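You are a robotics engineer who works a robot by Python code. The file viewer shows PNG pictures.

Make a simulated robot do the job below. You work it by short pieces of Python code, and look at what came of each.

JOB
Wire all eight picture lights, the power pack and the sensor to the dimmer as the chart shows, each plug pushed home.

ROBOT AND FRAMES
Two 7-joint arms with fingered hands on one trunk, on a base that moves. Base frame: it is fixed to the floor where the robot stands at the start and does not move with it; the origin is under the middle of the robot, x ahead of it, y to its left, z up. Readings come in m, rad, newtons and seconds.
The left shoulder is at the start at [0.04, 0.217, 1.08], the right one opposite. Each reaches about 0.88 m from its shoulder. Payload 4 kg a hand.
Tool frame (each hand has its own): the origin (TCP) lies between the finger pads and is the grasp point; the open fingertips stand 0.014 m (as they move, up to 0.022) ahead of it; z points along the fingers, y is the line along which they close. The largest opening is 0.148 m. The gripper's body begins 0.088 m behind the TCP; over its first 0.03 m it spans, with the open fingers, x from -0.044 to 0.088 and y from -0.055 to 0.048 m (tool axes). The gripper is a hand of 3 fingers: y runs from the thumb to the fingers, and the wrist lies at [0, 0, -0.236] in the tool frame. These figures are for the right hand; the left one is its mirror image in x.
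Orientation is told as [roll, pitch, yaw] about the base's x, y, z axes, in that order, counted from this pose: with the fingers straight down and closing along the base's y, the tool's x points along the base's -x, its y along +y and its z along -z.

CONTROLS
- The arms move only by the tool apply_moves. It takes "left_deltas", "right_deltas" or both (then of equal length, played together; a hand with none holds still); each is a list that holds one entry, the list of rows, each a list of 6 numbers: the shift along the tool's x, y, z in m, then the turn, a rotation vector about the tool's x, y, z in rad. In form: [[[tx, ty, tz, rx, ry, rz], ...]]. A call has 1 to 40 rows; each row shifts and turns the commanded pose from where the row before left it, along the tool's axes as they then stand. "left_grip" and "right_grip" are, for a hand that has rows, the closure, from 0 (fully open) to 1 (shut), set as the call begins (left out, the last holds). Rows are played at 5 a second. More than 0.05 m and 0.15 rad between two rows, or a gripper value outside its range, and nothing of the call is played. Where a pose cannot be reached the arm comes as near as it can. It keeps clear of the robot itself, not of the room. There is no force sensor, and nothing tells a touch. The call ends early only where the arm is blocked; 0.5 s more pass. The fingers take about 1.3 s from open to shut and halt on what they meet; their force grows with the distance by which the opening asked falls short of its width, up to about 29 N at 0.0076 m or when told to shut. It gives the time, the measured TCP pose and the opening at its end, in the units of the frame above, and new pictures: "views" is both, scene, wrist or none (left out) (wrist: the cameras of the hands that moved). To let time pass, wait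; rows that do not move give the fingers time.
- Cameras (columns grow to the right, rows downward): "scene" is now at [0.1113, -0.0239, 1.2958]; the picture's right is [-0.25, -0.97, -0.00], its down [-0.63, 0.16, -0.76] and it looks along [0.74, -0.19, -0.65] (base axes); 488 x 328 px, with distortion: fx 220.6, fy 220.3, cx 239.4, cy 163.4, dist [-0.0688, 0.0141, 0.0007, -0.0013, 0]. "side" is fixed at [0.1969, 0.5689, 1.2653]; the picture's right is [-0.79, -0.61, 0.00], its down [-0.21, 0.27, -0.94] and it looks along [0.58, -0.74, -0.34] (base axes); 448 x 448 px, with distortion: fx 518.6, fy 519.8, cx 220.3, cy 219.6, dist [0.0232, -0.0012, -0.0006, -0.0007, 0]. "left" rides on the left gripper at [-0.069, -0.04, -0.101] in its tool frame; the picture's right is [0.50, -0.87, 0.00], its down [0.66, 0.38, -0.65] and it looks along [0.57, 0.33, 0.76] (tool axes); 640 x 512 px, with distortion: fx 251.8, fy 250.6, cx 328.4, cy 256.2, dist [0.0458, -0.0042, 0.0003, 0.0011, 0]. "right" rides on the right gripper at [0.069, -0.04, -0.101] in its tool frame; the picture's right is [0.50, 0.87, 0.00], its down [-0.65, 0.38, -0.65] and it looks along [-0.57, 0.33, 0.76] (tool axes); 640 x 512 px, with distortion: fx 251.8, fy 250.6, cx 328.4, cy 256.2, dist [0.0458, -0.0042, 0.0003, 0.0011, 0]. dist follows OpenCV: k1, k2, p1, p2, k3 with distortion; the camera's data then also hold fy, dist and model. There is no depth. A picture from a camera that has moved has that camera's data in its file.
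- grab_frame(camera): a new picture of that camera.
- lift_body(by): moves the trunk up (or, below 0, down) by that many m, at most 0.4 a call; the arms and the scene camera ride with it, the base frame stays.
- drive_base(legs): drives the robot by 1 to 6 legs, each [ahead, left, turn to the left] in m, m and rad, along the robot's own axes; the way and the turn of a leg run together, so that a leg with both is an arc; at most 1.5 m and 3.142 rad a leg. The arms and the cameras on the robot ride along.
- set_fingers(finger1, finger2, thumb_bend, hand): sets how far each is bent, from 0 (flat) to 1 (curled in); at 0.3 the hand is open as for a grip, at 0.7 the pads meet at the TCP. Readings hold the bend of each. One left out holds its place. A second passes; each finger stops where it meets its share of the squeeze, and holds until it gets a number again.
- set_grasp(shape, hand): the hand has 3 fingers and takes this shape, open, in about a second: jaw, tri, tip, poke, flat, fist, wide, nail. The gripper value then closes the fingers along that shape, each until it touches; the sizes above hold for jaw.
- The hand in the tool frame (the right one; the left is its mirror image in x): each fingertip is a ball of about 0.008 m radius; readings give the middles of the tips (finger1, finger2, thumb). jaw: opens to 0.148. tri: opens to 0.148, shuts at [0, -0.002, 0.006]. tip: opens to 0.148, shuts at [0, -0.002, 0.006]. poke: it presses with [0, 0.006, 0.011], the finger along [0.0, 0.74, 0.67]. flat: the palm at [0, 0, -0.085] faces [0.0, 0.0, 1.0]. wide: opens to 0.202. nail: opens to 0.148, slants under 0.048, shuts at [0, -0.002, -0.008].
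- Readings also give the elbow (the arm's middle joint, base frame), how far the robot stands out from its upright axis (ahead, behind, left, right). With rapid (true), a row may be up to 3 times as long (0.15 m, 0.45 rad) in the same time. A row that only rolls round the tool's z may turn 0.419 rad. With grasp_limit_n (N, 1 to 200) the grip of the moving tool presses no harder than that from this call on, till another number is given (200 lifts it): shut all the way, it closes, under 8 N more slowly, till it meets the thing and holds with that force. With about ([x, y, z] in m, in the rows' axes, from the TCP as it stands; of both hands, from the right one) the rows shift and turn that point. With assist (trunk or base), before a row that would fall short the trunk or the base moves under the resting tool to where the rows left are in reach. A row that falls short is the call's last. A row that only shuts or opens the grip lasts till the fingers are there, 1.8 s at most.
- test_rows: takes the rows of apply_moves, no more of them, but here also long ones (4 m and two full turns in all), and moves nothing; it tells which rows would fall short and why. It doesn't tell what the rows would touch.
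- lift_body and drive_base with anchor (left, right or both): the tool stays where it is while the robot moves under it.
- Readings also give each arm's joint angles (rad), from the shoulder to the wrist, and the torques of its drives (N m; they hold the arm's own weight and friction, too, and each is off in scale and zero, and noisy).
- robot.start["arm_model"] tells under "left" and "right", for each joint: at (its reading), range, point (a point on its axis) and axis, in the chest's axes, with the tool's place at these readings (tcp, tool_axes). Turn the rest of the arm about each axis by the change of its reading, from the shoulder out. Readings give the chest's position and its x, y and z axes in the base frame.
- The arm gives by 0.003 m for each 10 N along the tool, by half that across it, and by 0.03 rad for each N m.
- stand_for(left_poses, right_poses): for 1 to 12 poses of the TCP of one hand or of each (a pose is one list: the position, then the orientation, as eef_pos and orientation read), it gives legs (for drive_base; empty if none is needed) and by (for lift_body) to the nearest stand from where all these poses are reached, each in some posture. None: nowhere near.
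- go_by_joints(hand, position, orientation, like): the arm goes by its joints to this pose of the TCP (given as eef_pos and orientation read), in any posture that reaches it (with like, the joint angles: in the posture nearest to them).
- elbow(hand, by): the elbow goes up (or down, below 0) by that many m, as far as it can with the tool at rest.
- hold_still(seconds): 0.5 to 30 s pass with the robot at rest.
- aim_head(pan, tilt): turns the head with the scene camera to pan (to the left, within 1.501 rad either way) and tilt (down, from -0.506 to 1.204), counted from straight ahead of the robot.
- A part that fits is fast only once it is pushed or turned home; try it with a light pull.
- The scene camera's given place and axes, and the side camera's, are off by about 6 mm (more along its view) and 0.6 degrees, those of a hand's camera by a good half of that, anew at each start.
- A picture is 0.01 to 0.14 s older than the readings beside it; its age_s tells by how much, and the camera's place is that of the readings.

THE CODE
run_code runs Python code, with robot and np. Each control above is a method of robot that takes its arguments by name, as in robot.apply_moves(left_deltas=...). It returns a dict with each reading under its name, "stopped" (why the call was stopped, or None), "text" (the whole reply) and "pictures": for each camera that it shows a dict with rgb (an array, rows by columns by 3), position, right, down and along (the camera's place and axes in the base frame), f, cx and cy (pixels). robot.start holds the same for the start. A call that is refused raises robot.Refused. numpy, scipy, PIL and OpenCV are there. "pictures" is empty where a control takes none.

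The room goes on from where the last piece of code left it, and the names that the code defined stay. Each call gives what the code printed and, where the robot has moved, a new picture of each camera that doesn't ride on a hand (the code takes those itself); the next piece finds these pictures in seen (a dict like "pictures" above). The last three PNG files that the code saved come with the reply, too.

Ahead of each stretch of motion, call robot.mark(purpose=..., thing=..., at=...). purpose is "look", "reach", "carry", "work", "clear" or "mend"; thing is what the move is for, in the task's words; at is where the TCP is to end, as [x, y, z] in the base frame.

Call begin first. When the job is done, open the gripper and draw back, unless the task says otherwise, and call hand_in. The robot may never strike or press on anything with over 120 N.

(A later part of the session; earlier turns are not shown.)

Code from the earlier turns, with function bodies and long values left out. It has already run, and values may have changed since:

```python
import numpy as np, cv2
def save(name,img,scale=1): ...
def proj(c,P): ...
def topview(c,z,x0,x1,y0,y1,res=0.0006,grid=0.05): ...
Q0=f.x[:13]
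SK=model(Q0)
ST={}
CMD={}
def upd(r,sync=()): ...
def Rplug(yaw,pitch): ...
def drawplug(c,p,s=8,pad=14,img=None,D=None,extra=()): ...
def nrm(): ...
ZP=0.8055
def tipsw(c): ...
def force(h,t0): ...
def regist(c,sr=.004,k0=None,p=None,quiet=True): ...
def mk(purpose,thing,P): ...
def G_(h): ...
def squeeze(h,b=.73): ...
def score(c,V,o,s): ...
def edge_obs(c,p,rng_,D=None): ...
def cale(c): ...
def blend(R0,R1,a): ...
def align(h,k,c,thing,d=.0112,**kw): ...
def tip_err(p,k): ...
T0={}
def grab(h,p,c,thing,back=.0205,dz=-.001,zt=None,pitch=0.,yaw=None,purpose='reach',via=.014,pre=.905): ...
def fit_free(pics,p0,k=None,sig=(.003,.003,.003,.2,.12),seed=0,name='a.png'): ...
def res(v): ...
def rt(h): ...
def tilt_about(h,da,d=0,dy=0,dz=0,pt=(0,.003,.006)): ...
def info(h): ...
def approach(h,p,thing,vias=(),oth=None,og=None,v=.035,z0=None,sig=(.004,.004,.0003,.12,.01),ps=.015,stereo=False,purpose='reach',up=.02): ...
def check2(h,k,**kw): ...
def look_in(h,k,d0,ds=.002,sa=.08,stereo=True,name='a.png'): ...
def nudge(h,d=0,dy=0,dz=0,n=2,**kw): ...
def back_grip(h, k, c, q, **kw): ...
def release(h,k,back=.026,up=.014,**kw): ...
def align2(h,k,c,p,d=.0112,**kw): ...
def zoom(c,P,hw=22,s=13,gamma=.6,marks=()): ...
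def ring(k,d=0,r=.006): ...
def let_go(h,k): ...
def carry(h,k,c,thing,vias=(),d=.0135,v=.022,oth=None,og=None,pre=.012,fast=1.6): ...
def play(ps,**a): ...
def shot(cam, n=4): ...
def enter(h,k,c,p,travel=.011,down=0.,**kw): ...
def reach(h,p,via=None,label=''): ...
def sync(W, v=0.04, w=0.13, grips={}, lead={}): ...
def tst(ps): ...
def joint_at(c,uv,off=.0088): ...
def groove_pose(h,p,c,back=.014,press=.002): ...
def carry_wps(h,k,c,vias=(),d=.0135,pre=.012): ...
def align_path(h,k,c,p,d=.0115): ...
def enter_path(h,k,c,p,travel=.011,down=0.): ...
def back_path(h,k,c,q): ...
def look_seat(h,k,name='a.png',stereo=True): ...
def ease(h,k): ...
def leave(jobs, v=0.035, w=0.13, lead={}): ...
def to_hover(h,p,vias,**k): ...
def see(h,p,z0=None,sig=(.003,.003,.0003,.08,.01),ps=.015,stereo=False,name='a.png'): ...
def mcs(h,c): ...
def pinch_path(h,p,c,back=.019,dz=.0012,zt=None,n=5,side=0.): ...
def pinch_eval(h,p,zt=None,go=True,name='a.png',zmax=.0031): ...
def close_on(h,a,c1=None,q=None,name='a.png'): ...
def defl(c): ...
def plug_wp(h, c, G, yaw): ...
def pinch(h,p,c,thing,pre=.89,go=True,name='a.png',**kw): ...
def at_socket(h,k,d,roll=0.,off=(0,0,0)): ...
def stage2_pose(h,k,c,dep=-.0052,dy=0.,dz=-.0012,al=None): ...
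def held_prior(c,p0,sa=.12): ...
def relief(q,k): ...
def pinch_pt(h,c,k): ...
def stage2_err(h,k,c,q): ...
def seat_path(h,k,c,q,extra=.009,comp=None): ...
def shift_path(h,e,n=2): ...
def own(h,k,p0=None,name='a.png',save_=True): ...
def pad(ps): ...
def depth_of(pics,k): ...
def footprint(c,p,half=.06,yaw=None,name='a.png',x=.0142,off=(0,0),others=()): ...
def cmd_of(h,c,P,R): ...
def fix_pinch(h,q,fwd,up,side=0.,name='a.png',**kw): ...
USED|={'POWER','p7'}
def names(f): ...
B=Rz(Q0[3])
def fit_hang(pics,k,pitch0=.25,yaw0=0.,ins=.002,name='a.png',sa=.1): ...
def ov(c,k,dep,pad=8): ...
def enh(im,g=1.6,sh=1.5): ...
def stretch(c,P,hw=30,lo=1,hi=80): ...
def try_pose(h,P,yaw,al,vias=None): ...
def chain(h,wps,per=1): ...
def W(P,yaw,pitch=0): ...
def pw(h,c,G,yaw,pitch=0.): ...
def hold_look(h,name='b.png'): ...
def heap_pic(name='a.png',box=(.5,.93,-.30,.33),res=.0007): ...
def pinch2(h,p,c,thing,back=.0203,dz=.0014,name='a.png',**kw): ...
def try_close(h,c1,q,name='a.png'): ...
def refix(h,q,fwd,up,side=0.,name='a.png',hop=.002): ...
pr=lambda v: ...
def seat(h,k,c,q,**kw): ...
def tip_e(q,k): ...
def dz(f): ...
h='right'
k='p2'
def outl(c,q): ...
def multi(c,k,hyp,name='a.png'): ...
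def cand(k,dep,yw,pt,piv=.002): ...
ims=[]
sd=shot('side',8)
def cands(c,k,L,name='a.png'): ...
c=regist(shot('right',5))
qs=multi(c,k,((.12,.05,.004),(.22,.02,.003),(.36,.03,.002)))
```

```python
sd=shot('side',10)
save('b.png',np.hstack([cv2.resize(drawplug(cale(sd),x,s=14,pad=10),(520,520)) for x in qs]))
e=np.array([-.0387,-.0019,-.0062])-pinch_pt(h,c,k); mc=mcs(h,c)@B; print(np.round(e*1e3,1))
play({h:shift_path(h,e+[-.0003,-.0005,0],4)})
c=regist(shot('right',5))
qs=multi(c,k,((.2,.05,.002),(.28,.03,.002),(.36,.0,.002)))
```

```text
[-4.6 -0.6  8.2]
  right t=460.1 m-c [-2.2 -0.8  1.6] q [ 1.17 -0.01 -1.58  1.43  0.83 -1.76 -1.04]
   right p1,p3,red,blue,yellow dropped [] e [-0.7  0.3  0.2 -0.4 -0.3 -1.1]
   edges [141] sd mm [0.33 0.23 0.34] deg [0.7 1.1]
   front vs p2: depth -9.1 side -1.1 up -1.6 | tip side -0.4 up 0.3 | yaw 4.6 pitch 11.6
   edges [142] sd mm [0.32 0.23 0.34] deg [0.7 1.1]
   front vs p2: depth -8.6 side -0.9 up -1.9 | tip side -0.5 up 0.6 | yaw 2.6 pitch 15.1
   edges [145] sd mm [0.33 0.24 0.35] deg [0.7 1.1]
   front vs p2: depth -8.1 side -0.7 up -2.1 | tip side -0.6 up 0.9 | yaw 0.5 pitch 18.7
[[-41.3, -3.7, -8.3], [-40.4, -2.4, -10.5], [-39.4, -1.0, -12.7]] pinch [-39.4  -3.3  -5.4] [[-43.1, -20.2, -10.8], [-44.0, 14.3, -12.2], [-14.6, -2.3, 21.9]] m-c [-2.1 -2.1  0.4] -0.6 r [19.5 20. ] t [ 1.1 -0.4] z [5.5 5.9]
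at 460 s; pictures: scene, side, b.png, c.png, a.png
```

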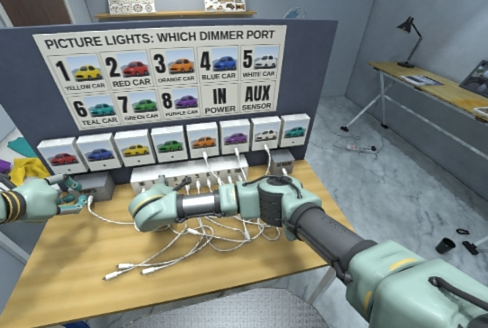

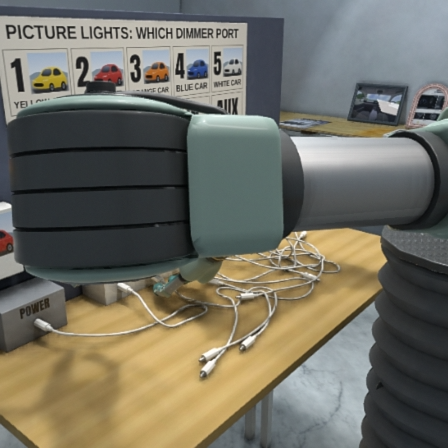

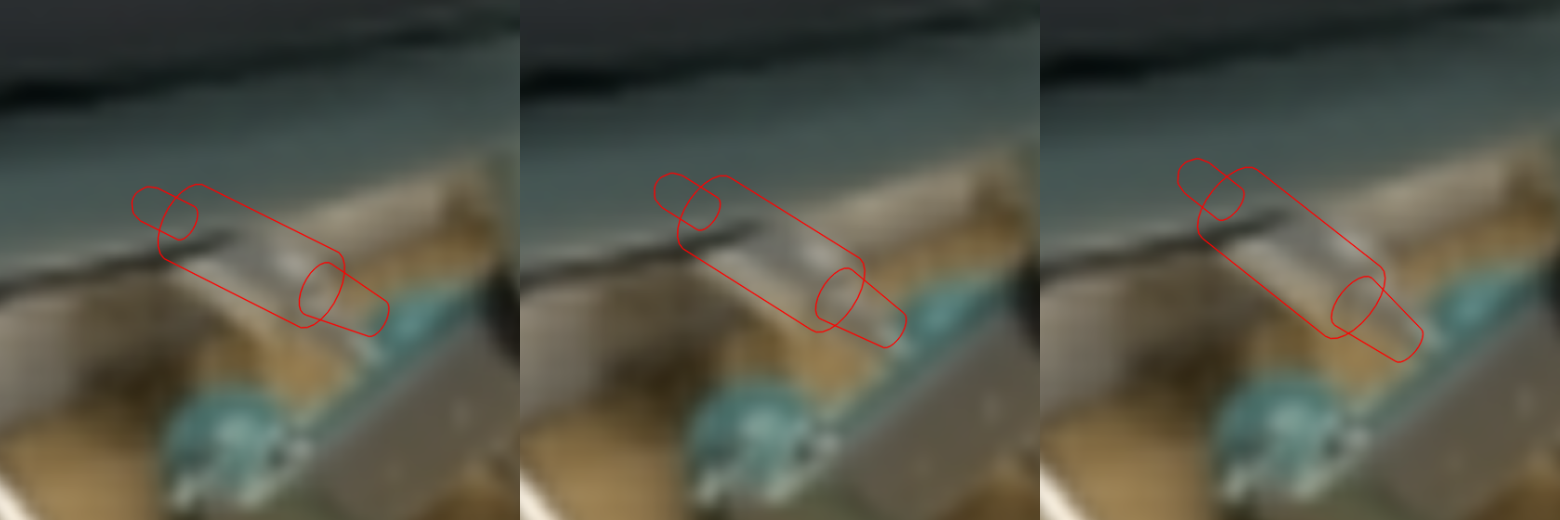

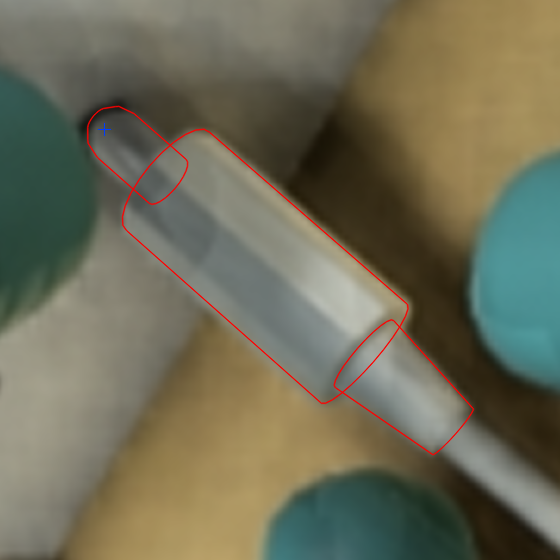

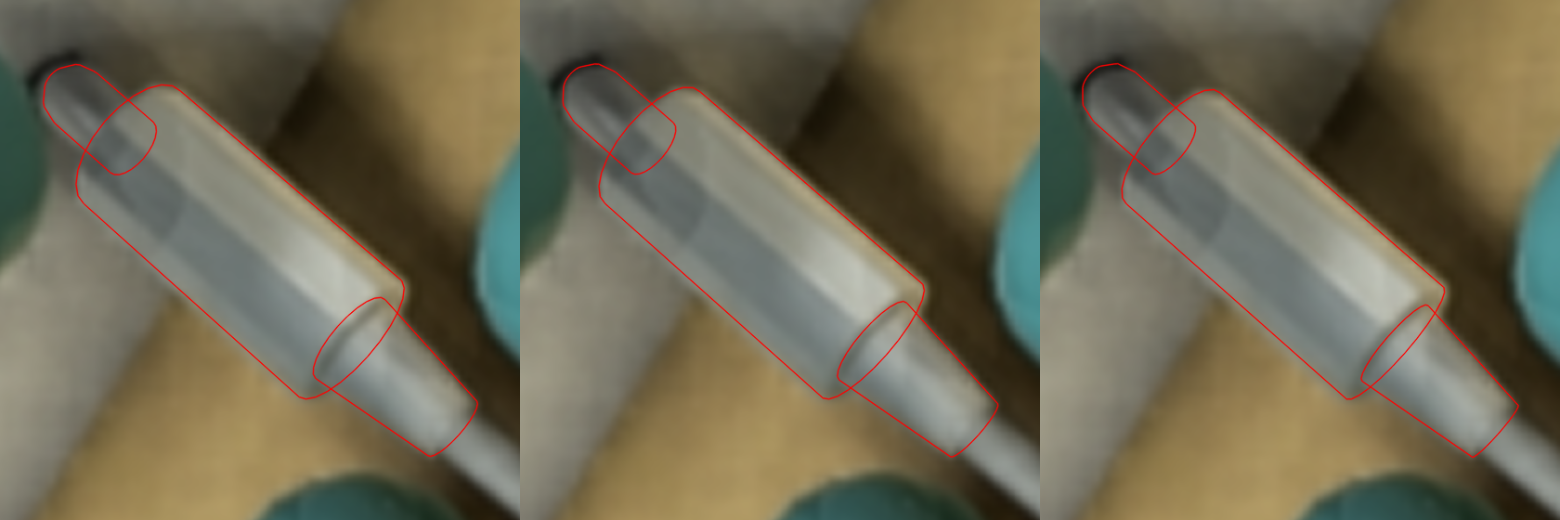

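```python
play({h:shift_path(h,[.0012,.0012,-.0012],2)})
c=regist(shot('right',3)); g=pinch_pt(h,c,k); print(np.round(g*1e3,1))
if -.0078<g[2]<-.0056:
    upd(robot.set_fingers(finger1=.692,finger2=.692,thumb_bend=.63,hand=h))
    c=regist(shot('right',5)); qs=multi(c,k,((.18,.05,.002),(.26,.03,.002),(.34,.0,.002)))
```

```text
right t=460.9 m-c [-1.8 -1.2  1.1] q [ 1.17 -0.02 -1.58  1.42  0.83 -1.74 -1.04]
   right p1,p3,red,blue,yellow dropped [] e [ 0.5  0.4 -0.2 -0.4 -0.6  1.1]
[-38.1  -1.4  -7.2]
   right p3,red,blue,yellow dropped [] e [ 0.3  0.6 -0.3 -1.4  0.3  1.8]
   edges [58] sd mm [0.44 0.25 0.4 ] deg [0.8 1.1]
   front vs p2: depth -8.5 side -0.7 up -1.5 | tip side -0.3 up 0.1 | yaw 2.8 pitch 9.8
   edges [57] sd mm [0.45 0.26 0.41] deg [0.8 1.2]
   front vs p2: depth -7.9 side -0.5 up -1.8 | tip side -0.3 up 0.4 | yaw 0.9 pitch 13.6
   edges [54] sd mm [0.47 0.27 0.41] deg [0.8 1.2]
   front vs p2: depth -7.0 side -0.0 up -2.3 | tip side -0.2 up 0.7 | yaw -1.2 pitch 18.3
[[-41.0, -2.4, -7.1], [-40.0, -1.0, -9.6], [-38.4, 0.6, -12.7]] pinch [-38.7  -1.4  -7.4] [[-38.2, -9.3, -9.2], [-38.4, 8.1, -10.0], [-23.1, -0.5, 10.3]] m-c [-1.5 -0.7 -0. ] 0.7 r [8.9 9.7] t [1.3 1.1] z [6.5 6.9]
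at 462 s; pictures: scene, side, c.png, a.png
```

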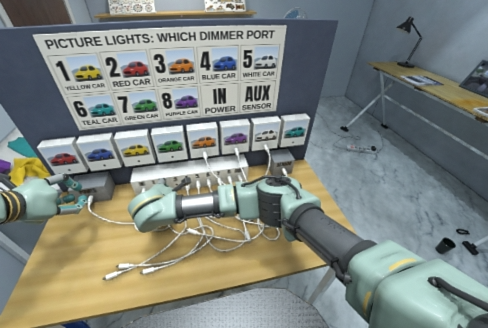

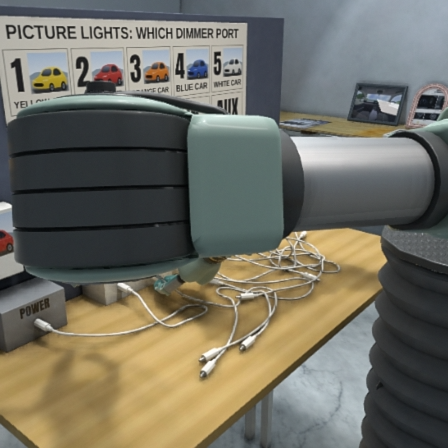

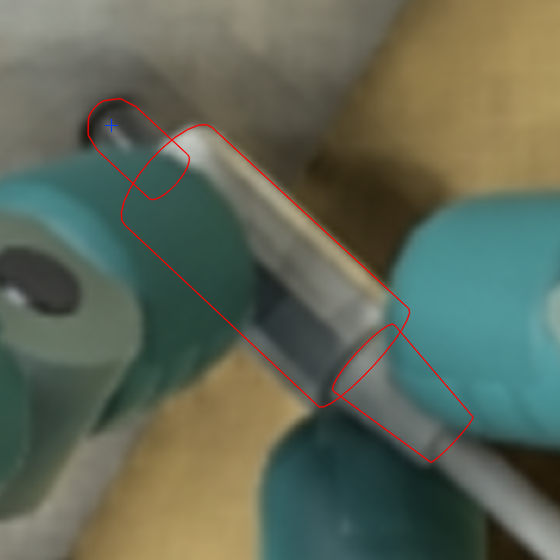

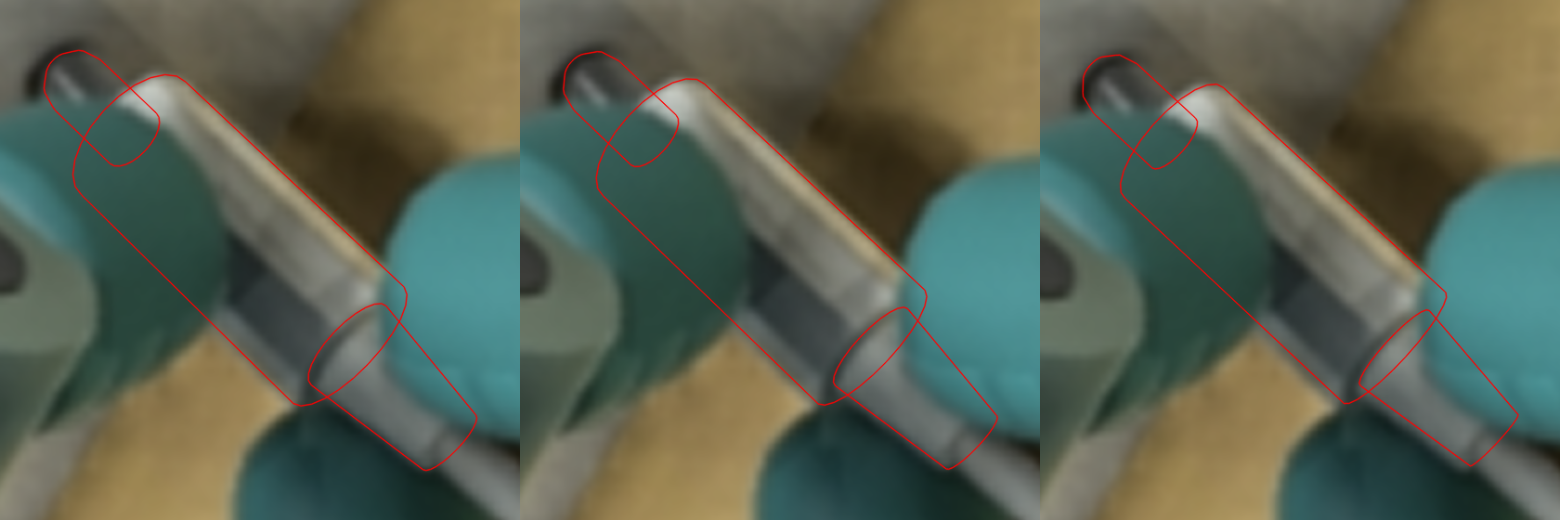

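```python
Pc,Rc=CMD[h]
play({h:[(Pc+B@np.array(v)*1e-3,Rc) for v in([.1,.1,1.5],[.3,.2,4],[.5,.3,6.8],[.9,.4,9],[1.5,.4,10.2],[1.8,.4,10.4])]})
c=regist(shot('right',5)); qs=multi(c,k,((-.08,.05,.004),(0.,.0,.004),(.08,-.04,.004)))
```

```text
right t=463.7 m-c [-2.7 -0.9  0.3] q [ 1.18 -0.02 -1.57  1.43  0.85 -1.77 -1.05]
   right p3,red,blue,yellow dropped [] e [-1.4  0.8 -0.7 -0.6  1.4 -0.2]
   edges [58] sd mm [0.46 0.24 0.42] deg [0.8 1.2]
   front vs p2: depth -7.1 side -0.2 up 0.4 | tip side 0.1 up -0.5 | yaw 2.0 pitch -5.4
   edges [61] sd mm [0.45 0.24 0.42] deg [0.8 1.2]
   front vs p2: depth -6.6 side -0.1 up 0.0 | tip side -0.2 up -0.1 | yaw -0.9 pitch -1.1
   edges [60] sd mm [0.47 0.25 0.42] deg [0.9 1.2]
   front vs p2: depth -6.0 side 0.1 up -0.3 | tip side -0.5 up 0.2 | yaw -3.6 pitch 3.0
[[-39.9, -1.4, 3.5], [-39.6, 0.4, 0.7], [-38.9, 2.2, -2.0]] pinch [-38.   -0.8   3.5] [[-39.3, -10.5, 2.6], [-39.3, 8.3, 1.3], [-22.3, 0.1, 21.1]] m-c [-3.1 -1.3 -0.9] 0.8 r [10.7  9.8] t [1.8 0.2] z [4.5 5.4]
at 464 s; pictures: scene, side, c.png, a.png
```

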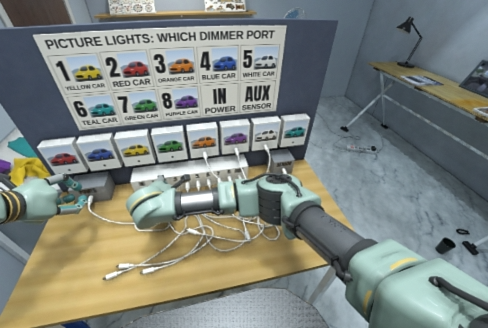

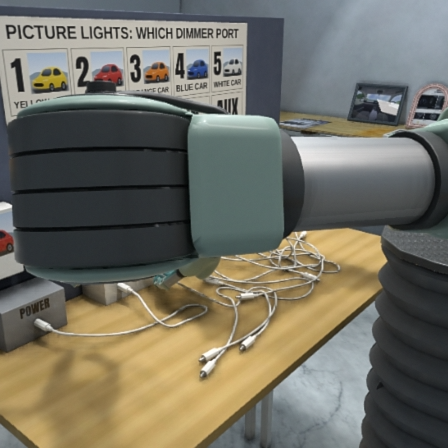

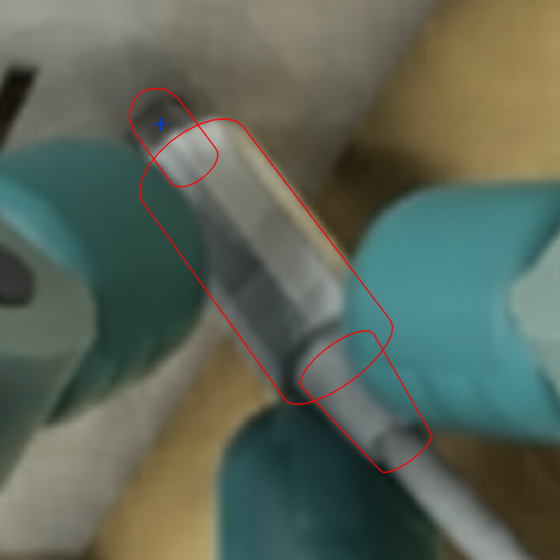

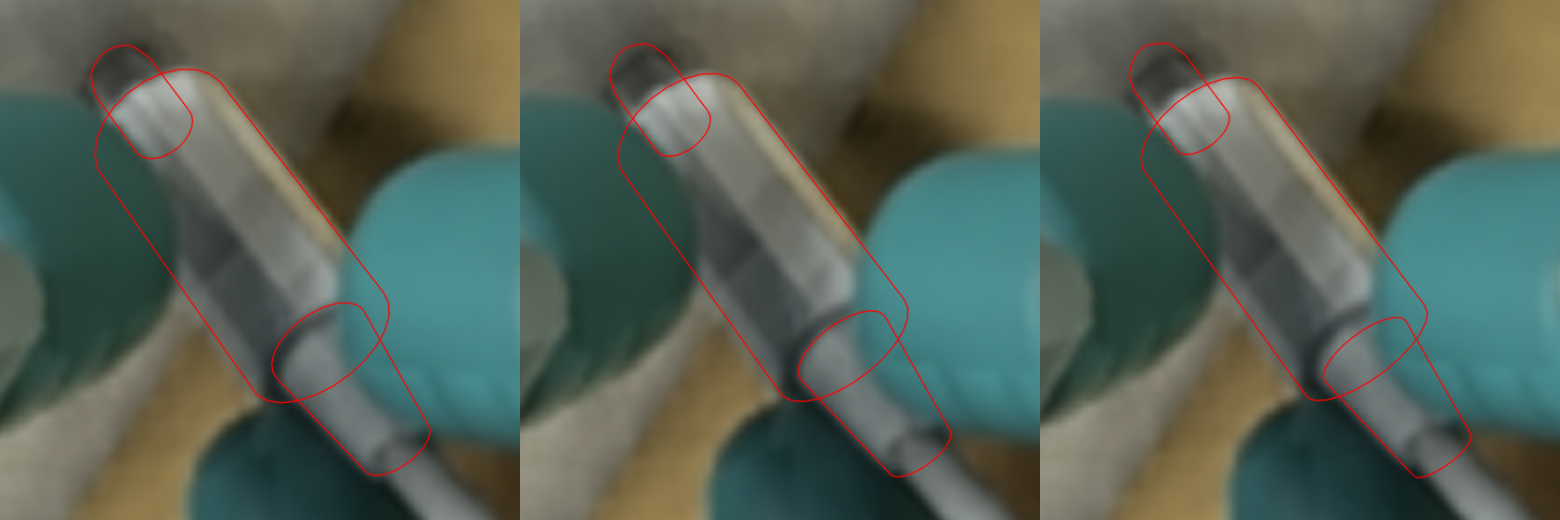

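```python
upd(robot.set_fingers(thumb_bend=.664,hand=h)); squeeze(h)
c=regist(shot('right',5)); qs=multi(c,k,((-.12,.05,.004),(-.04,.0,.004),(.04,-.04,.004)))
```

```text
tips [[9.0, 2.1, 5.1], [-8.0, 2.0, 5.4], [-0.4, -15.8, 6.2]]
   right p3,red,blue,yellow dropped [] e [-1.4  0.9 -0.7 -0.5  1.5 -0.1]
   edges [40] sd mm [0.47 0.25 0.43] deg [0.9 1.2]
   front vs p2: depth -6.7 side 0.0 up 0.7 | tip side 0.1 up -0.7 | yaw 0.4 pitch -8.4
   edges [41] sd mm [0.48 0.25 0.43] deg [0.9 1.2]
   front vs p2: depth -6.3 side 0.2 up 0.4 | tip side -0.2 up -0.3 | yaw -2.6 pitch -4.2
   edges [32] sd mm [0.49 0.25 0.43] deg [0.9 1.2]
   front vs p2: depth -5.6 side 0.6 up 0.0 | tip side -0.1 up 0.2 | yaw -4.1 pitch 1.0
[[-39.4, -0.2, 5.6], [-39.2, 1.7, 2.8], [-38.5, 2.9, -0.6]] pinch [-37.8  -0.4   3.9] [[-37.6, -8.9, 3.9], [-37.4, 8.1, 3.8], [-25.3, 0.6, 17.0]] m-c [-2.9 -0.9 -0.5] 3.0 r [8.8 7.9] t [2.7 2.3] z [5.1 5.4]
at 466 s; pictures: scene, side, c.png, a.png
```

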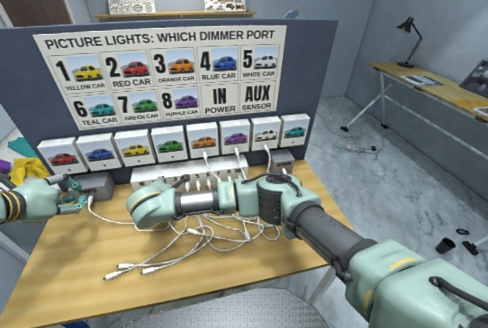

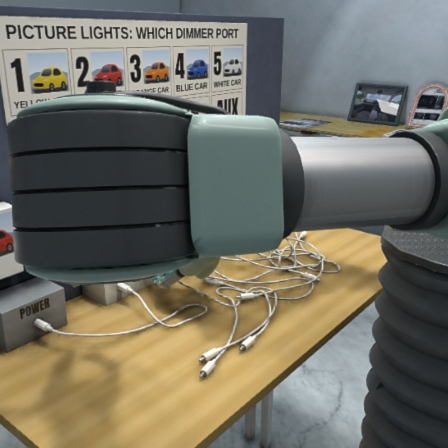

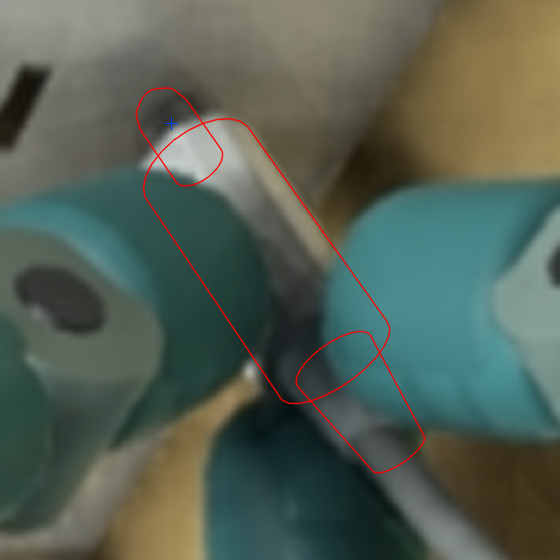

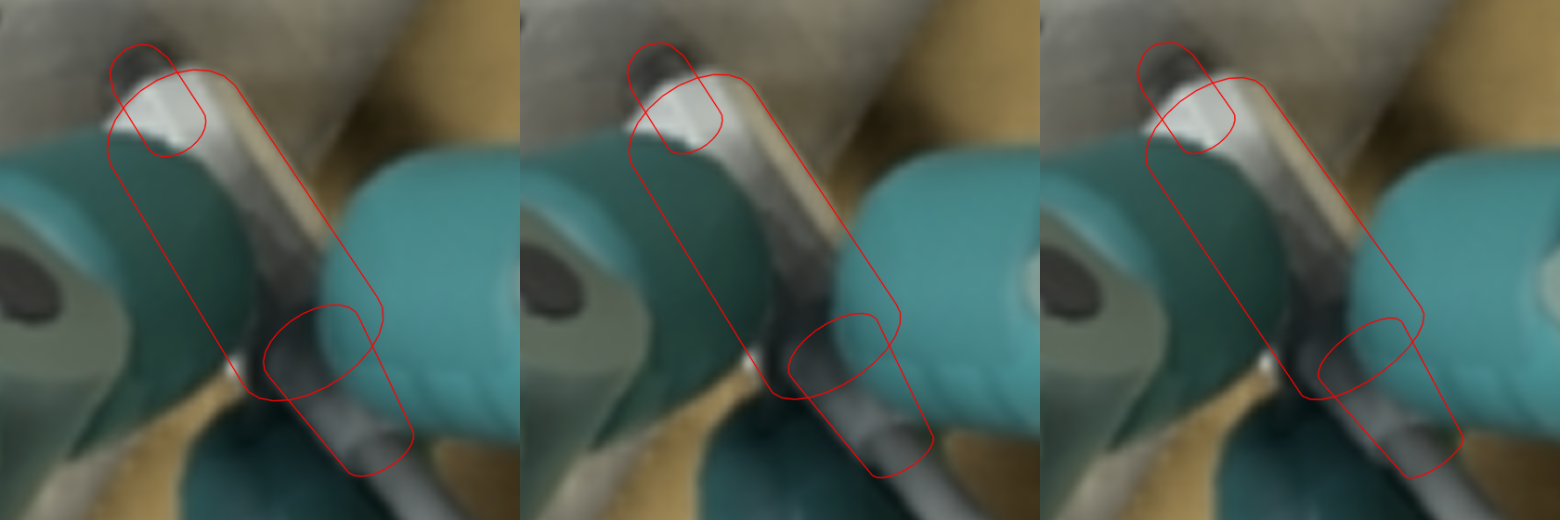

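```python
mk('work','port 2 plug: push home',SK[k]-.03*nrm())
Pc,Rc=CMD[h]; T0[h]=np.array(ST[h+'_joint torques'])
play({h:[(Pc+B@np.array(v)*1e-3,Rc) for v in([.2,0,-1.8],[.8,-.1,-3.4],[2.5,-.4,-3.8],[5,-1.1,-3.9],[8,-1.9,-3.9],[10.5,-2.4,-3.9],[12,-2.6,-3.9])]})
c=regist(shot('right',5)); print(force(h,T0[h])); cands(c,k,((-.005,.0,-.04),(-.0025,.0,.0),(-.0003,0,0)))
```

```text
right t=467.3 m-c [-5.   0.9  0.7] q [ 1.19 -0.02 -1.57  1.39  0.84 -1.71 -1.08]
   right p3,red,blue,yellow dropped [] e [ 0.3  0.6  0.7 -2.7  1.1  1.2]
7.7
[-38.   -0.    1.6] [-35.5  -0.    0. ] [-33.3  -0.    0. ] pinch [-29.5  -1.5  -0.7] [[-31.1, -11.9, -2.5], [-31.0, 7.0, -3.6], [-18.1, -0.7, 11.4]] m-c [-6.2  0.7  1. ] -0.6 r [11.7  9.6] t [ 1.5 -0.7] z [4.8 5.8]
at 467 s; pictures: scene, side, a.png
```

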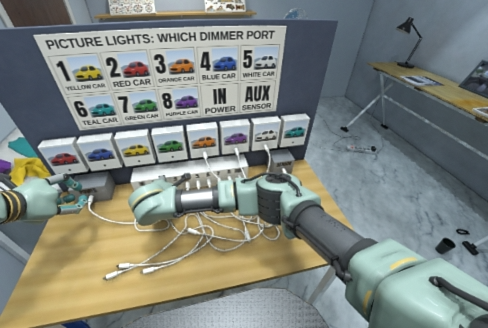

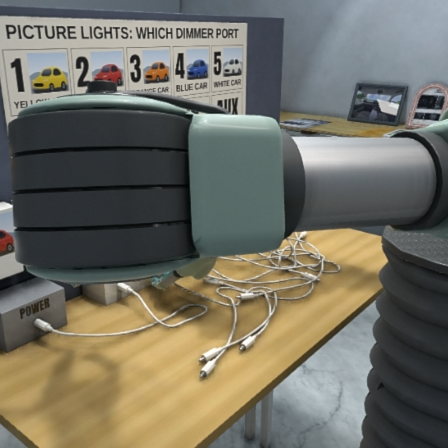

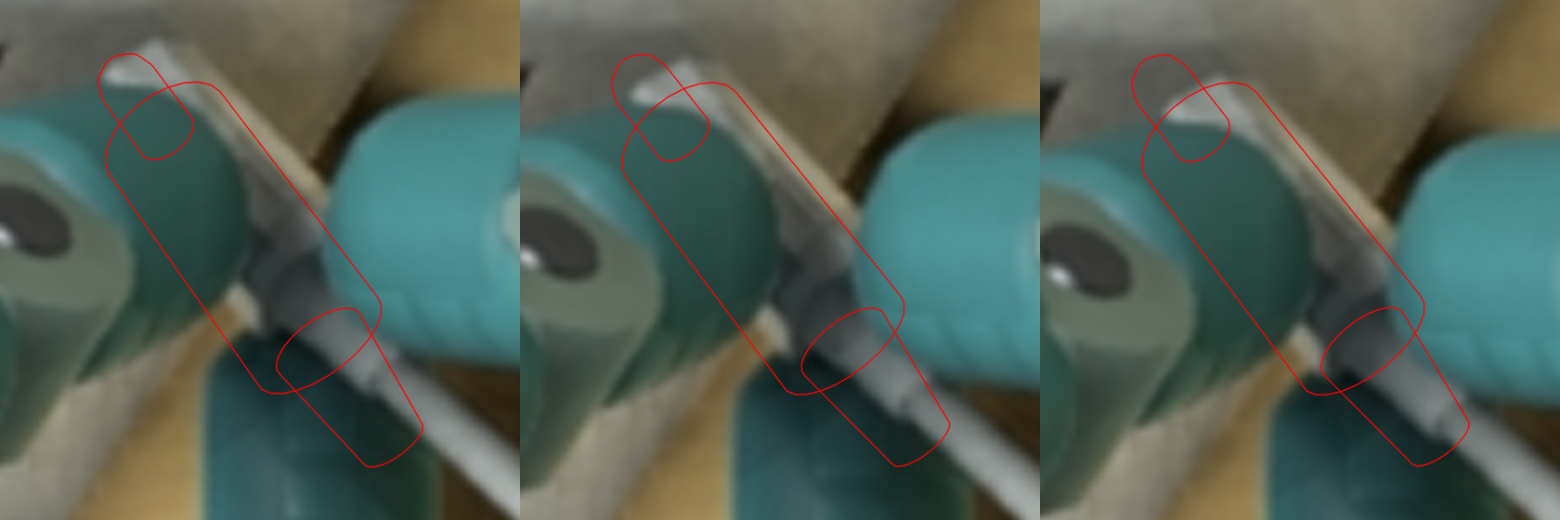

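```python
Pc,Rc=CMD[h]
play({h:[(Pc+B@np.array(v)*1e-3,Rc) for v in([1.,0,.9],[2.5,-.3,1.6])]})
c=regist(shot('right',5)); print(force(h,T0[h])); cands(c,k,((-.0015,.0,0.),(0.,.0,.0),(0.,0.02,.04)))
```

```text
right t=468.2 m-c [-7.9  0.8  2.3] q [ 1.19 -0.02 -1.57  1.38  0.84 -1.7  -1.09]
   right p3,red,blue,yellow dropped [] e [-0.3  0.1 -0.2 -0.6  0.1  1.3]
12.8
[-34.5   0.    0. ] [-33.  -0.   0.] [-33.   -0.7  -1.4] pinch [-28.5  -1.1   1. ] [[-30.6, -9.2, -1.4], [-30.6, 7.8, -2.6], [-17.0, -0.4, 13.0]] m-c [-8.2  2.  -0. ] -1.6 r [10.1 10.5] t [-0.4 -1.2] z [4.8 5.8]
at 468 s; pictures: scene, side, a.png
```

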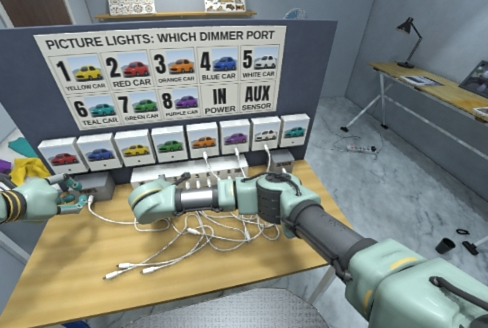

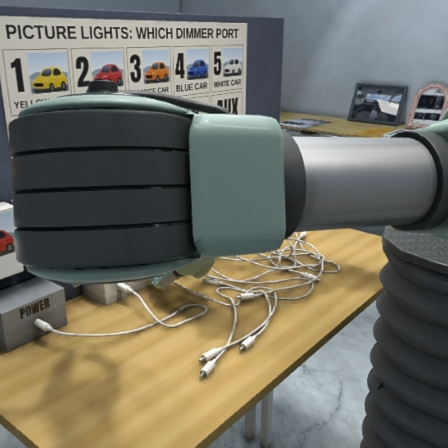

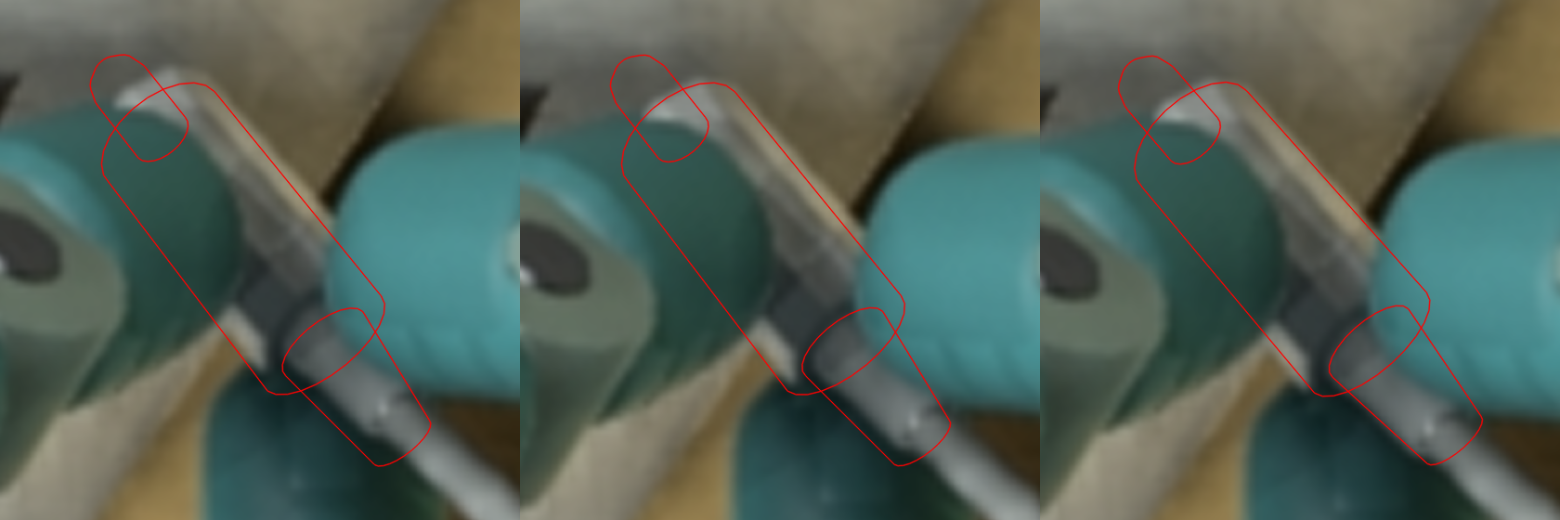

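```python
USED.add('p2') if isinstance(USED,set) else (USED.append('p2') if 'p2' not in USED else None)
wps=[W((.79,-.085,.90),Q0[3]*180/np.pi+5),W((.68,-.27,.975),45)]
mk('clear','port 2 plug',wps[-1][0])
ps=leave({h:(k,wps)}); 
if tst(ps):
    play({h:ps[h][:2]}); play({h:ps[h][2:]},right_grip=.875); print(rt(h))
sc,sd=heap_pic()
```

```text
13 rows: every row is in reach
right fingertips at the last pose, as now bent (base frame): [[0.685, -0.278, 0.968], [0.673, -0.266, 0.966], [0.688, -0.262, 0.982]]
  right t=469.2 m-c [-0.6 -1.   0.9] q [ 1.18 -0.01 -1.57  1.41  0.84 -1.74 -1.06]
  right t=472.1 m-c [-0.5 -1.6 -0.2] q [ 1.36  1.04 -1.4   2.37  1.26 -1.06 -2.16]
r [17.5 17.1] t [-0.7 -0.5] z [5.8 5.3]
at 472 s; pictures: scene, side, a.png
```

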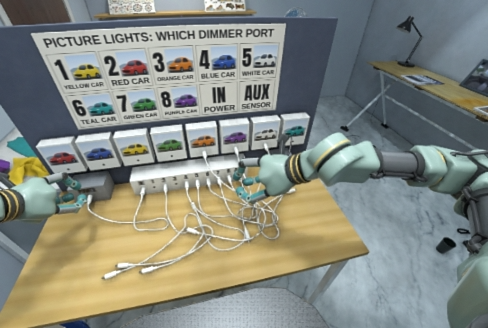

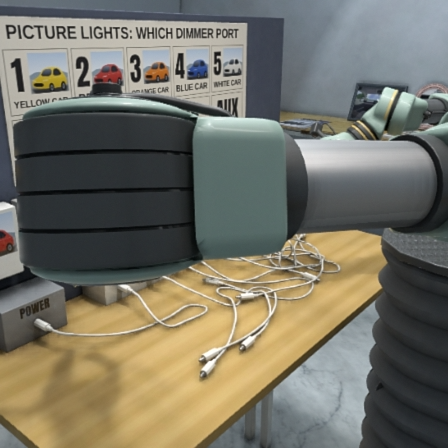

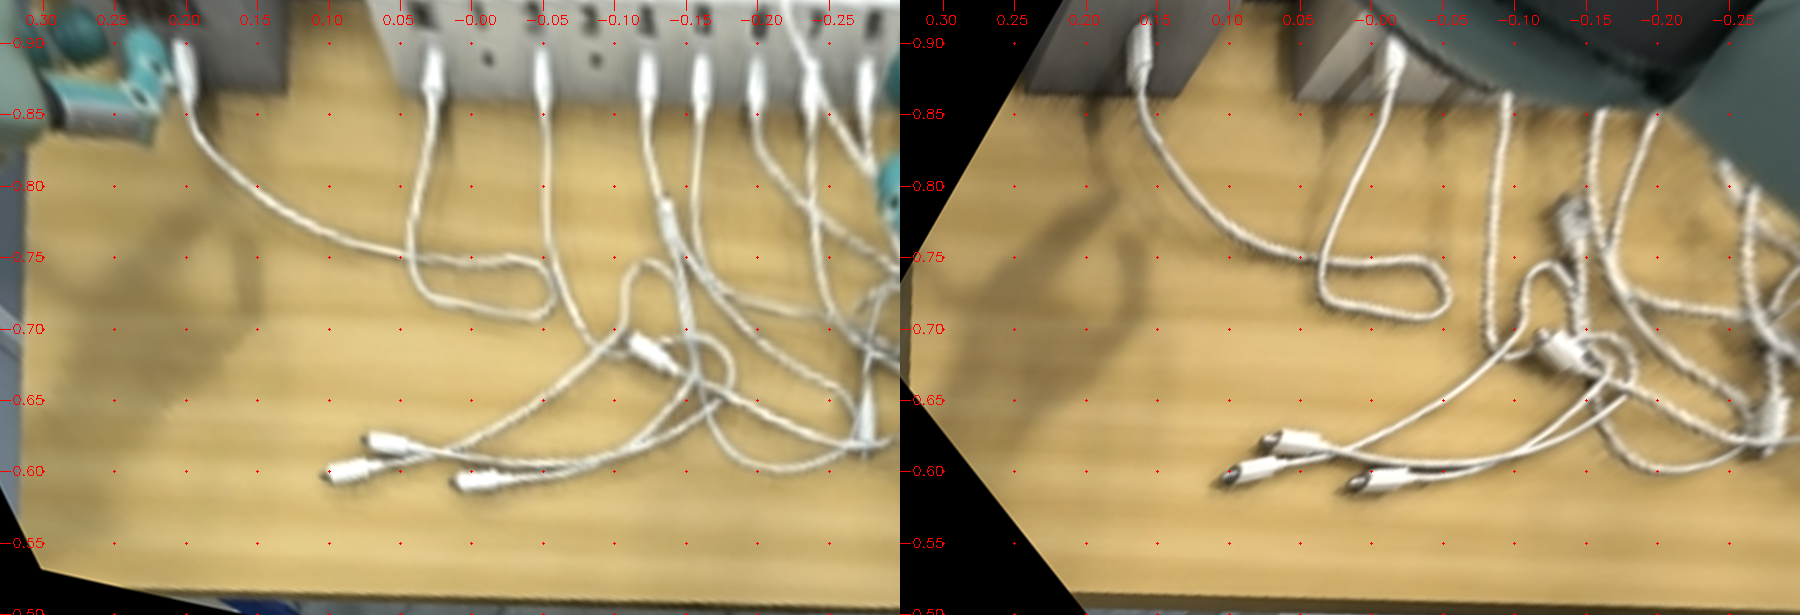

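```python
c=regist(shot('right',6)); cl=regist(shot('left',6))
save('a.png',c['rgb'],2); save('b.png',topview(cale(c),ZP,.57,.88,-.32,.13,res=.00035)); save('c.png',depth_of([c],'p2'))
```

```text
right p1,p3,red,blue,yellow,green dropped [] e [-0.4  0.4  0.  -0.7 -0.1 -0.9]
   left blue,yellow,green dropped [] e [ 0.4  0.5  1.  -0.1  0.  -0.5]
   front vs p2: depth 0.2 side -0.0 up -0.0 | tip side -0.0 up -0.0 | yaw 0.0 pitch 0.0
at 472 s; pictures: a.png, b.png, c.png
```

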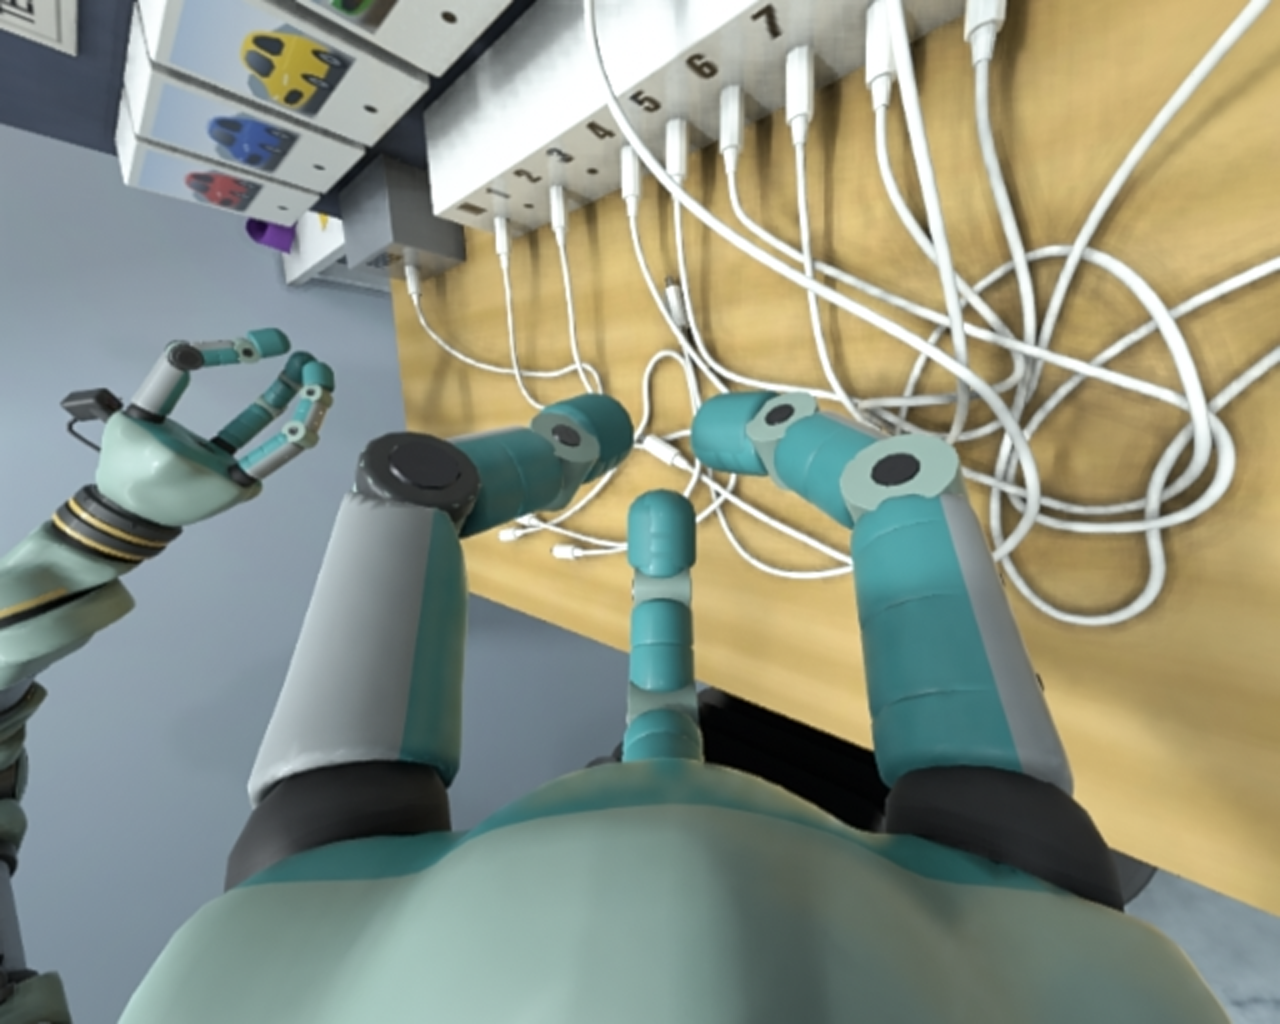

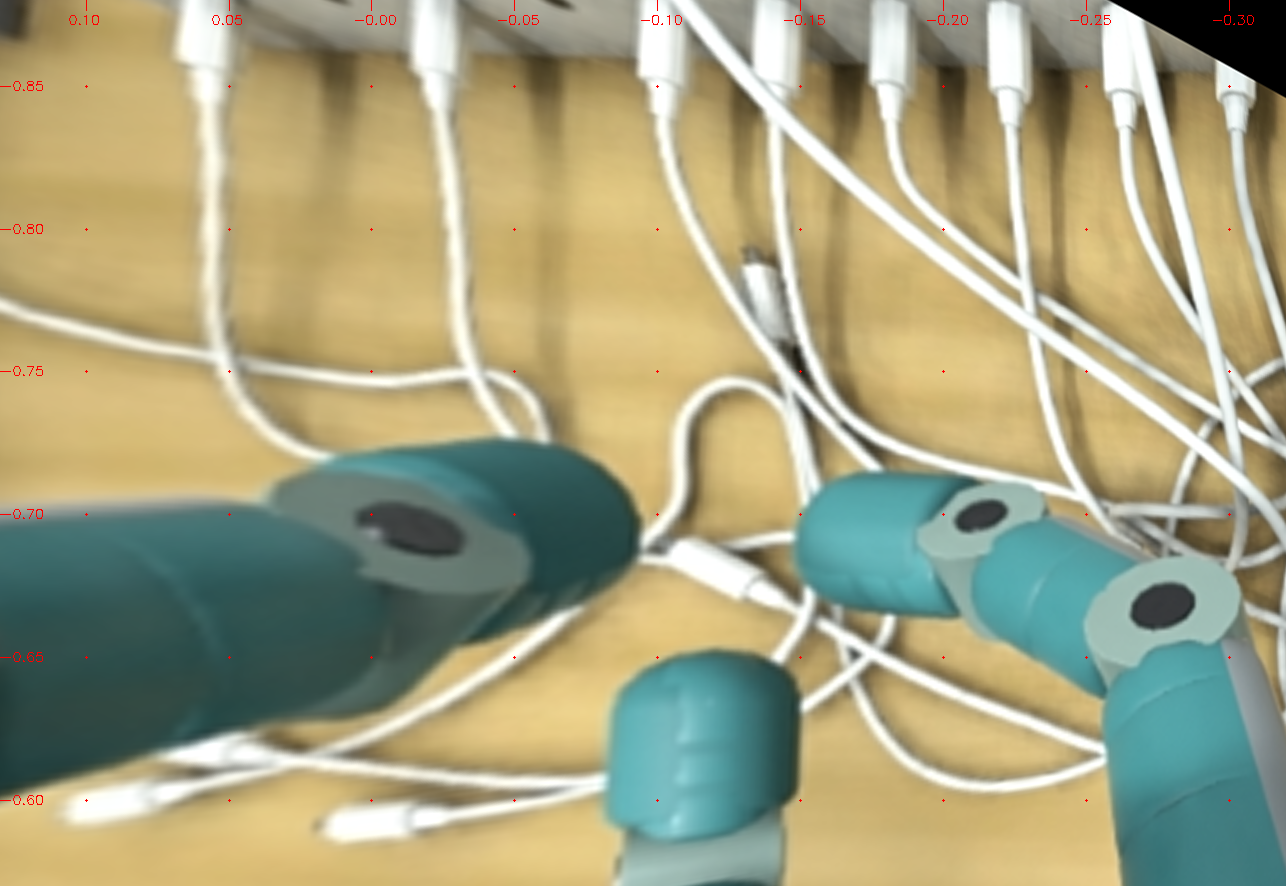

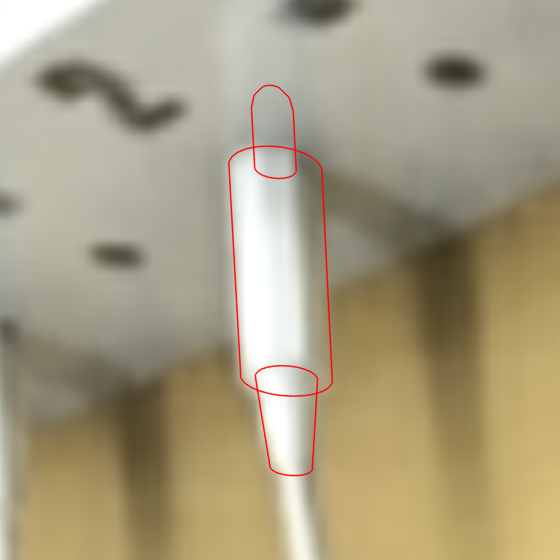

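```python
yb=np.degrees(Q0[3]); print(yb,{k_:np.round(v,4).tolist() for k_,v in SK.items()})
for dy in(.2,.24):
    s=np.array([0,dy,0])
    L=[W(np.array(P)-s,y) for P,y in(((.62,.04,.85),85),((.62,.05,.808),85),((.69,.15,.808),60),((.76,.2,.87),25),((.84,.222,.925),yb),((.868,.222,.922),yb),((.8,.1,.92),30),((.6,.07,.808),100),((.6,-.02,.808),95),((.76,-.135,.808),15),((.69,-.125,.808),45))]
    r=chain('right',L)
print(robot.start['arm_model']['right'] if False else '', {k_:ST[k_] for k_ in ST if 'base' in k_ or 'stand' in k_ or 'chest' in k_})
```

```text
-1.4546971921700407 {'IN': [0.8654, 0.0174, 0.8292], 'p1': [0.8645, -0.0186, 0.8292], 'p2': [0.8635, -0.0546, 0.8292], 'p3': [0.8626, -0.0906, 0.8292], 'p4': [0.8617, -0.1265, 0.8292], 'p5': [0.8608, -0.1625, 0.8292], 'p6': [0.8599, -0.1985, 0.8292], 'p7': [0.859, -0.2345, 0.8292], 'p8': [0.8581, -0.2705, 0.8292], 'AUX': [0.8571, -0.3065, 0.8292], 'red': [0.9065, 0.2219, 0.9213], 'blue': [0.9038, 0.1169, 0.9213], 'yellow': [0.9012, 0.0119, 0.9213], 'green': [0.8985, -0.093, 0.9213], 'orange': [0.8958, -0.198, 0.9213], 'purple': [0.8932, -0.303, 0.9213], 'white': [0.8905, -0.4079, 0.9213], 'teal': [0.8878, -0.5129, 0.9213], 'POWER': [0.8695, 0.1852, 0.8292], 'SENSOR': [0.8528, -0.4746, 0.8292]}
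11 every row is in reach
11 every row is in reach
 {'stands out': [0.586, 0.276, 0.621, 0.583], 'chest position': [0.2054, -0.1437, 1.1493], 'chest axes': [[1.0, 0.0001, -0.0037], [-0.0001, 1.0, -0.0004], [0.0037, 0.0004, 1.0]]}
at 472 s; pictures: scene, side
```

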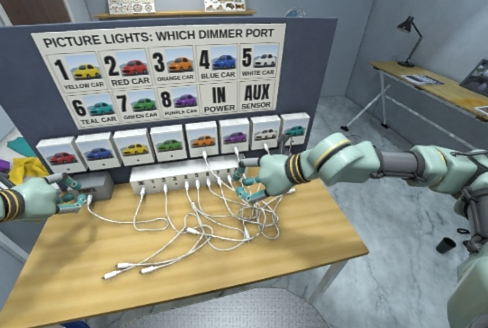

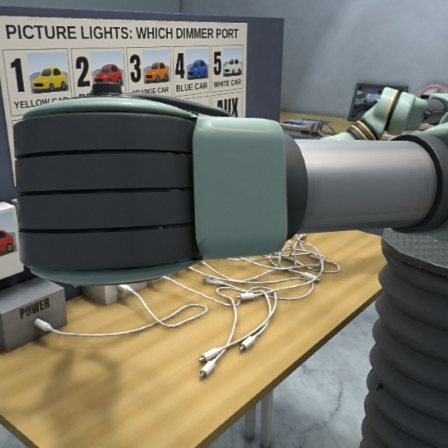

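```python
print(ST['left_elbow'],ST['right_elbow'])
im=enh(c['rgb']).copy(); im=cv2.resize(im,None,fx=2,fy=2); cc=cale(c)
for P in[(.197,.569,0),(.197,.569,1.265),(.2,.45,0),(.45,.45,0),(.45,.8,0),(.2,.8,0),(.45,.8,1.1),(.76,.46,.95),(.76,.6,.95),(.76,.6,0)]:
    P=np.array(P,float); z=(P-cc['position'])@cc['along']; u=proj(cc,P); print(P,round(z,2),np.round(u))
    if z>0 and abs(u[0])<2000 and abs(u[1])<2000: cv2.circle(im,(int(u[0]*2),int(u[1]*2)),6,(255,0,0),2)
save('a.png',im,.8); s0=robot.start['pictures']; save('b.png',s0['scene']['rgb'],2.2)
```

```text
[0.4004, 0.4004, 1.186] [0.4467, -0.6622, 1.1127]
[0.197 0.569 0.   ] 1.48 [336. 304.]
[0.197 0.569 1.265] 0.55 [-71. 480.]
[0.2  0.45 0.  ] 1.4 [353. 308.]
[0.45 0.45 0.  ] 1.36 [352. 264.]
[0.45 0.8  0.  ] 1.59 [307. 259.]
[0.2 0.8 0. ] 1.63 [309. 297.]
[0.45 0.8  1.1 ] 0.79 [ 37. 310.]
[0.76 0.46 0.95] 0.63 [110. 197.]
[0.76 0.6  0.95] 0.72 [100. 201.]
[0.76 0.6  0.  ] 1.42 [329. 207.]
at 472 s; pictures: a.png, b.png
```

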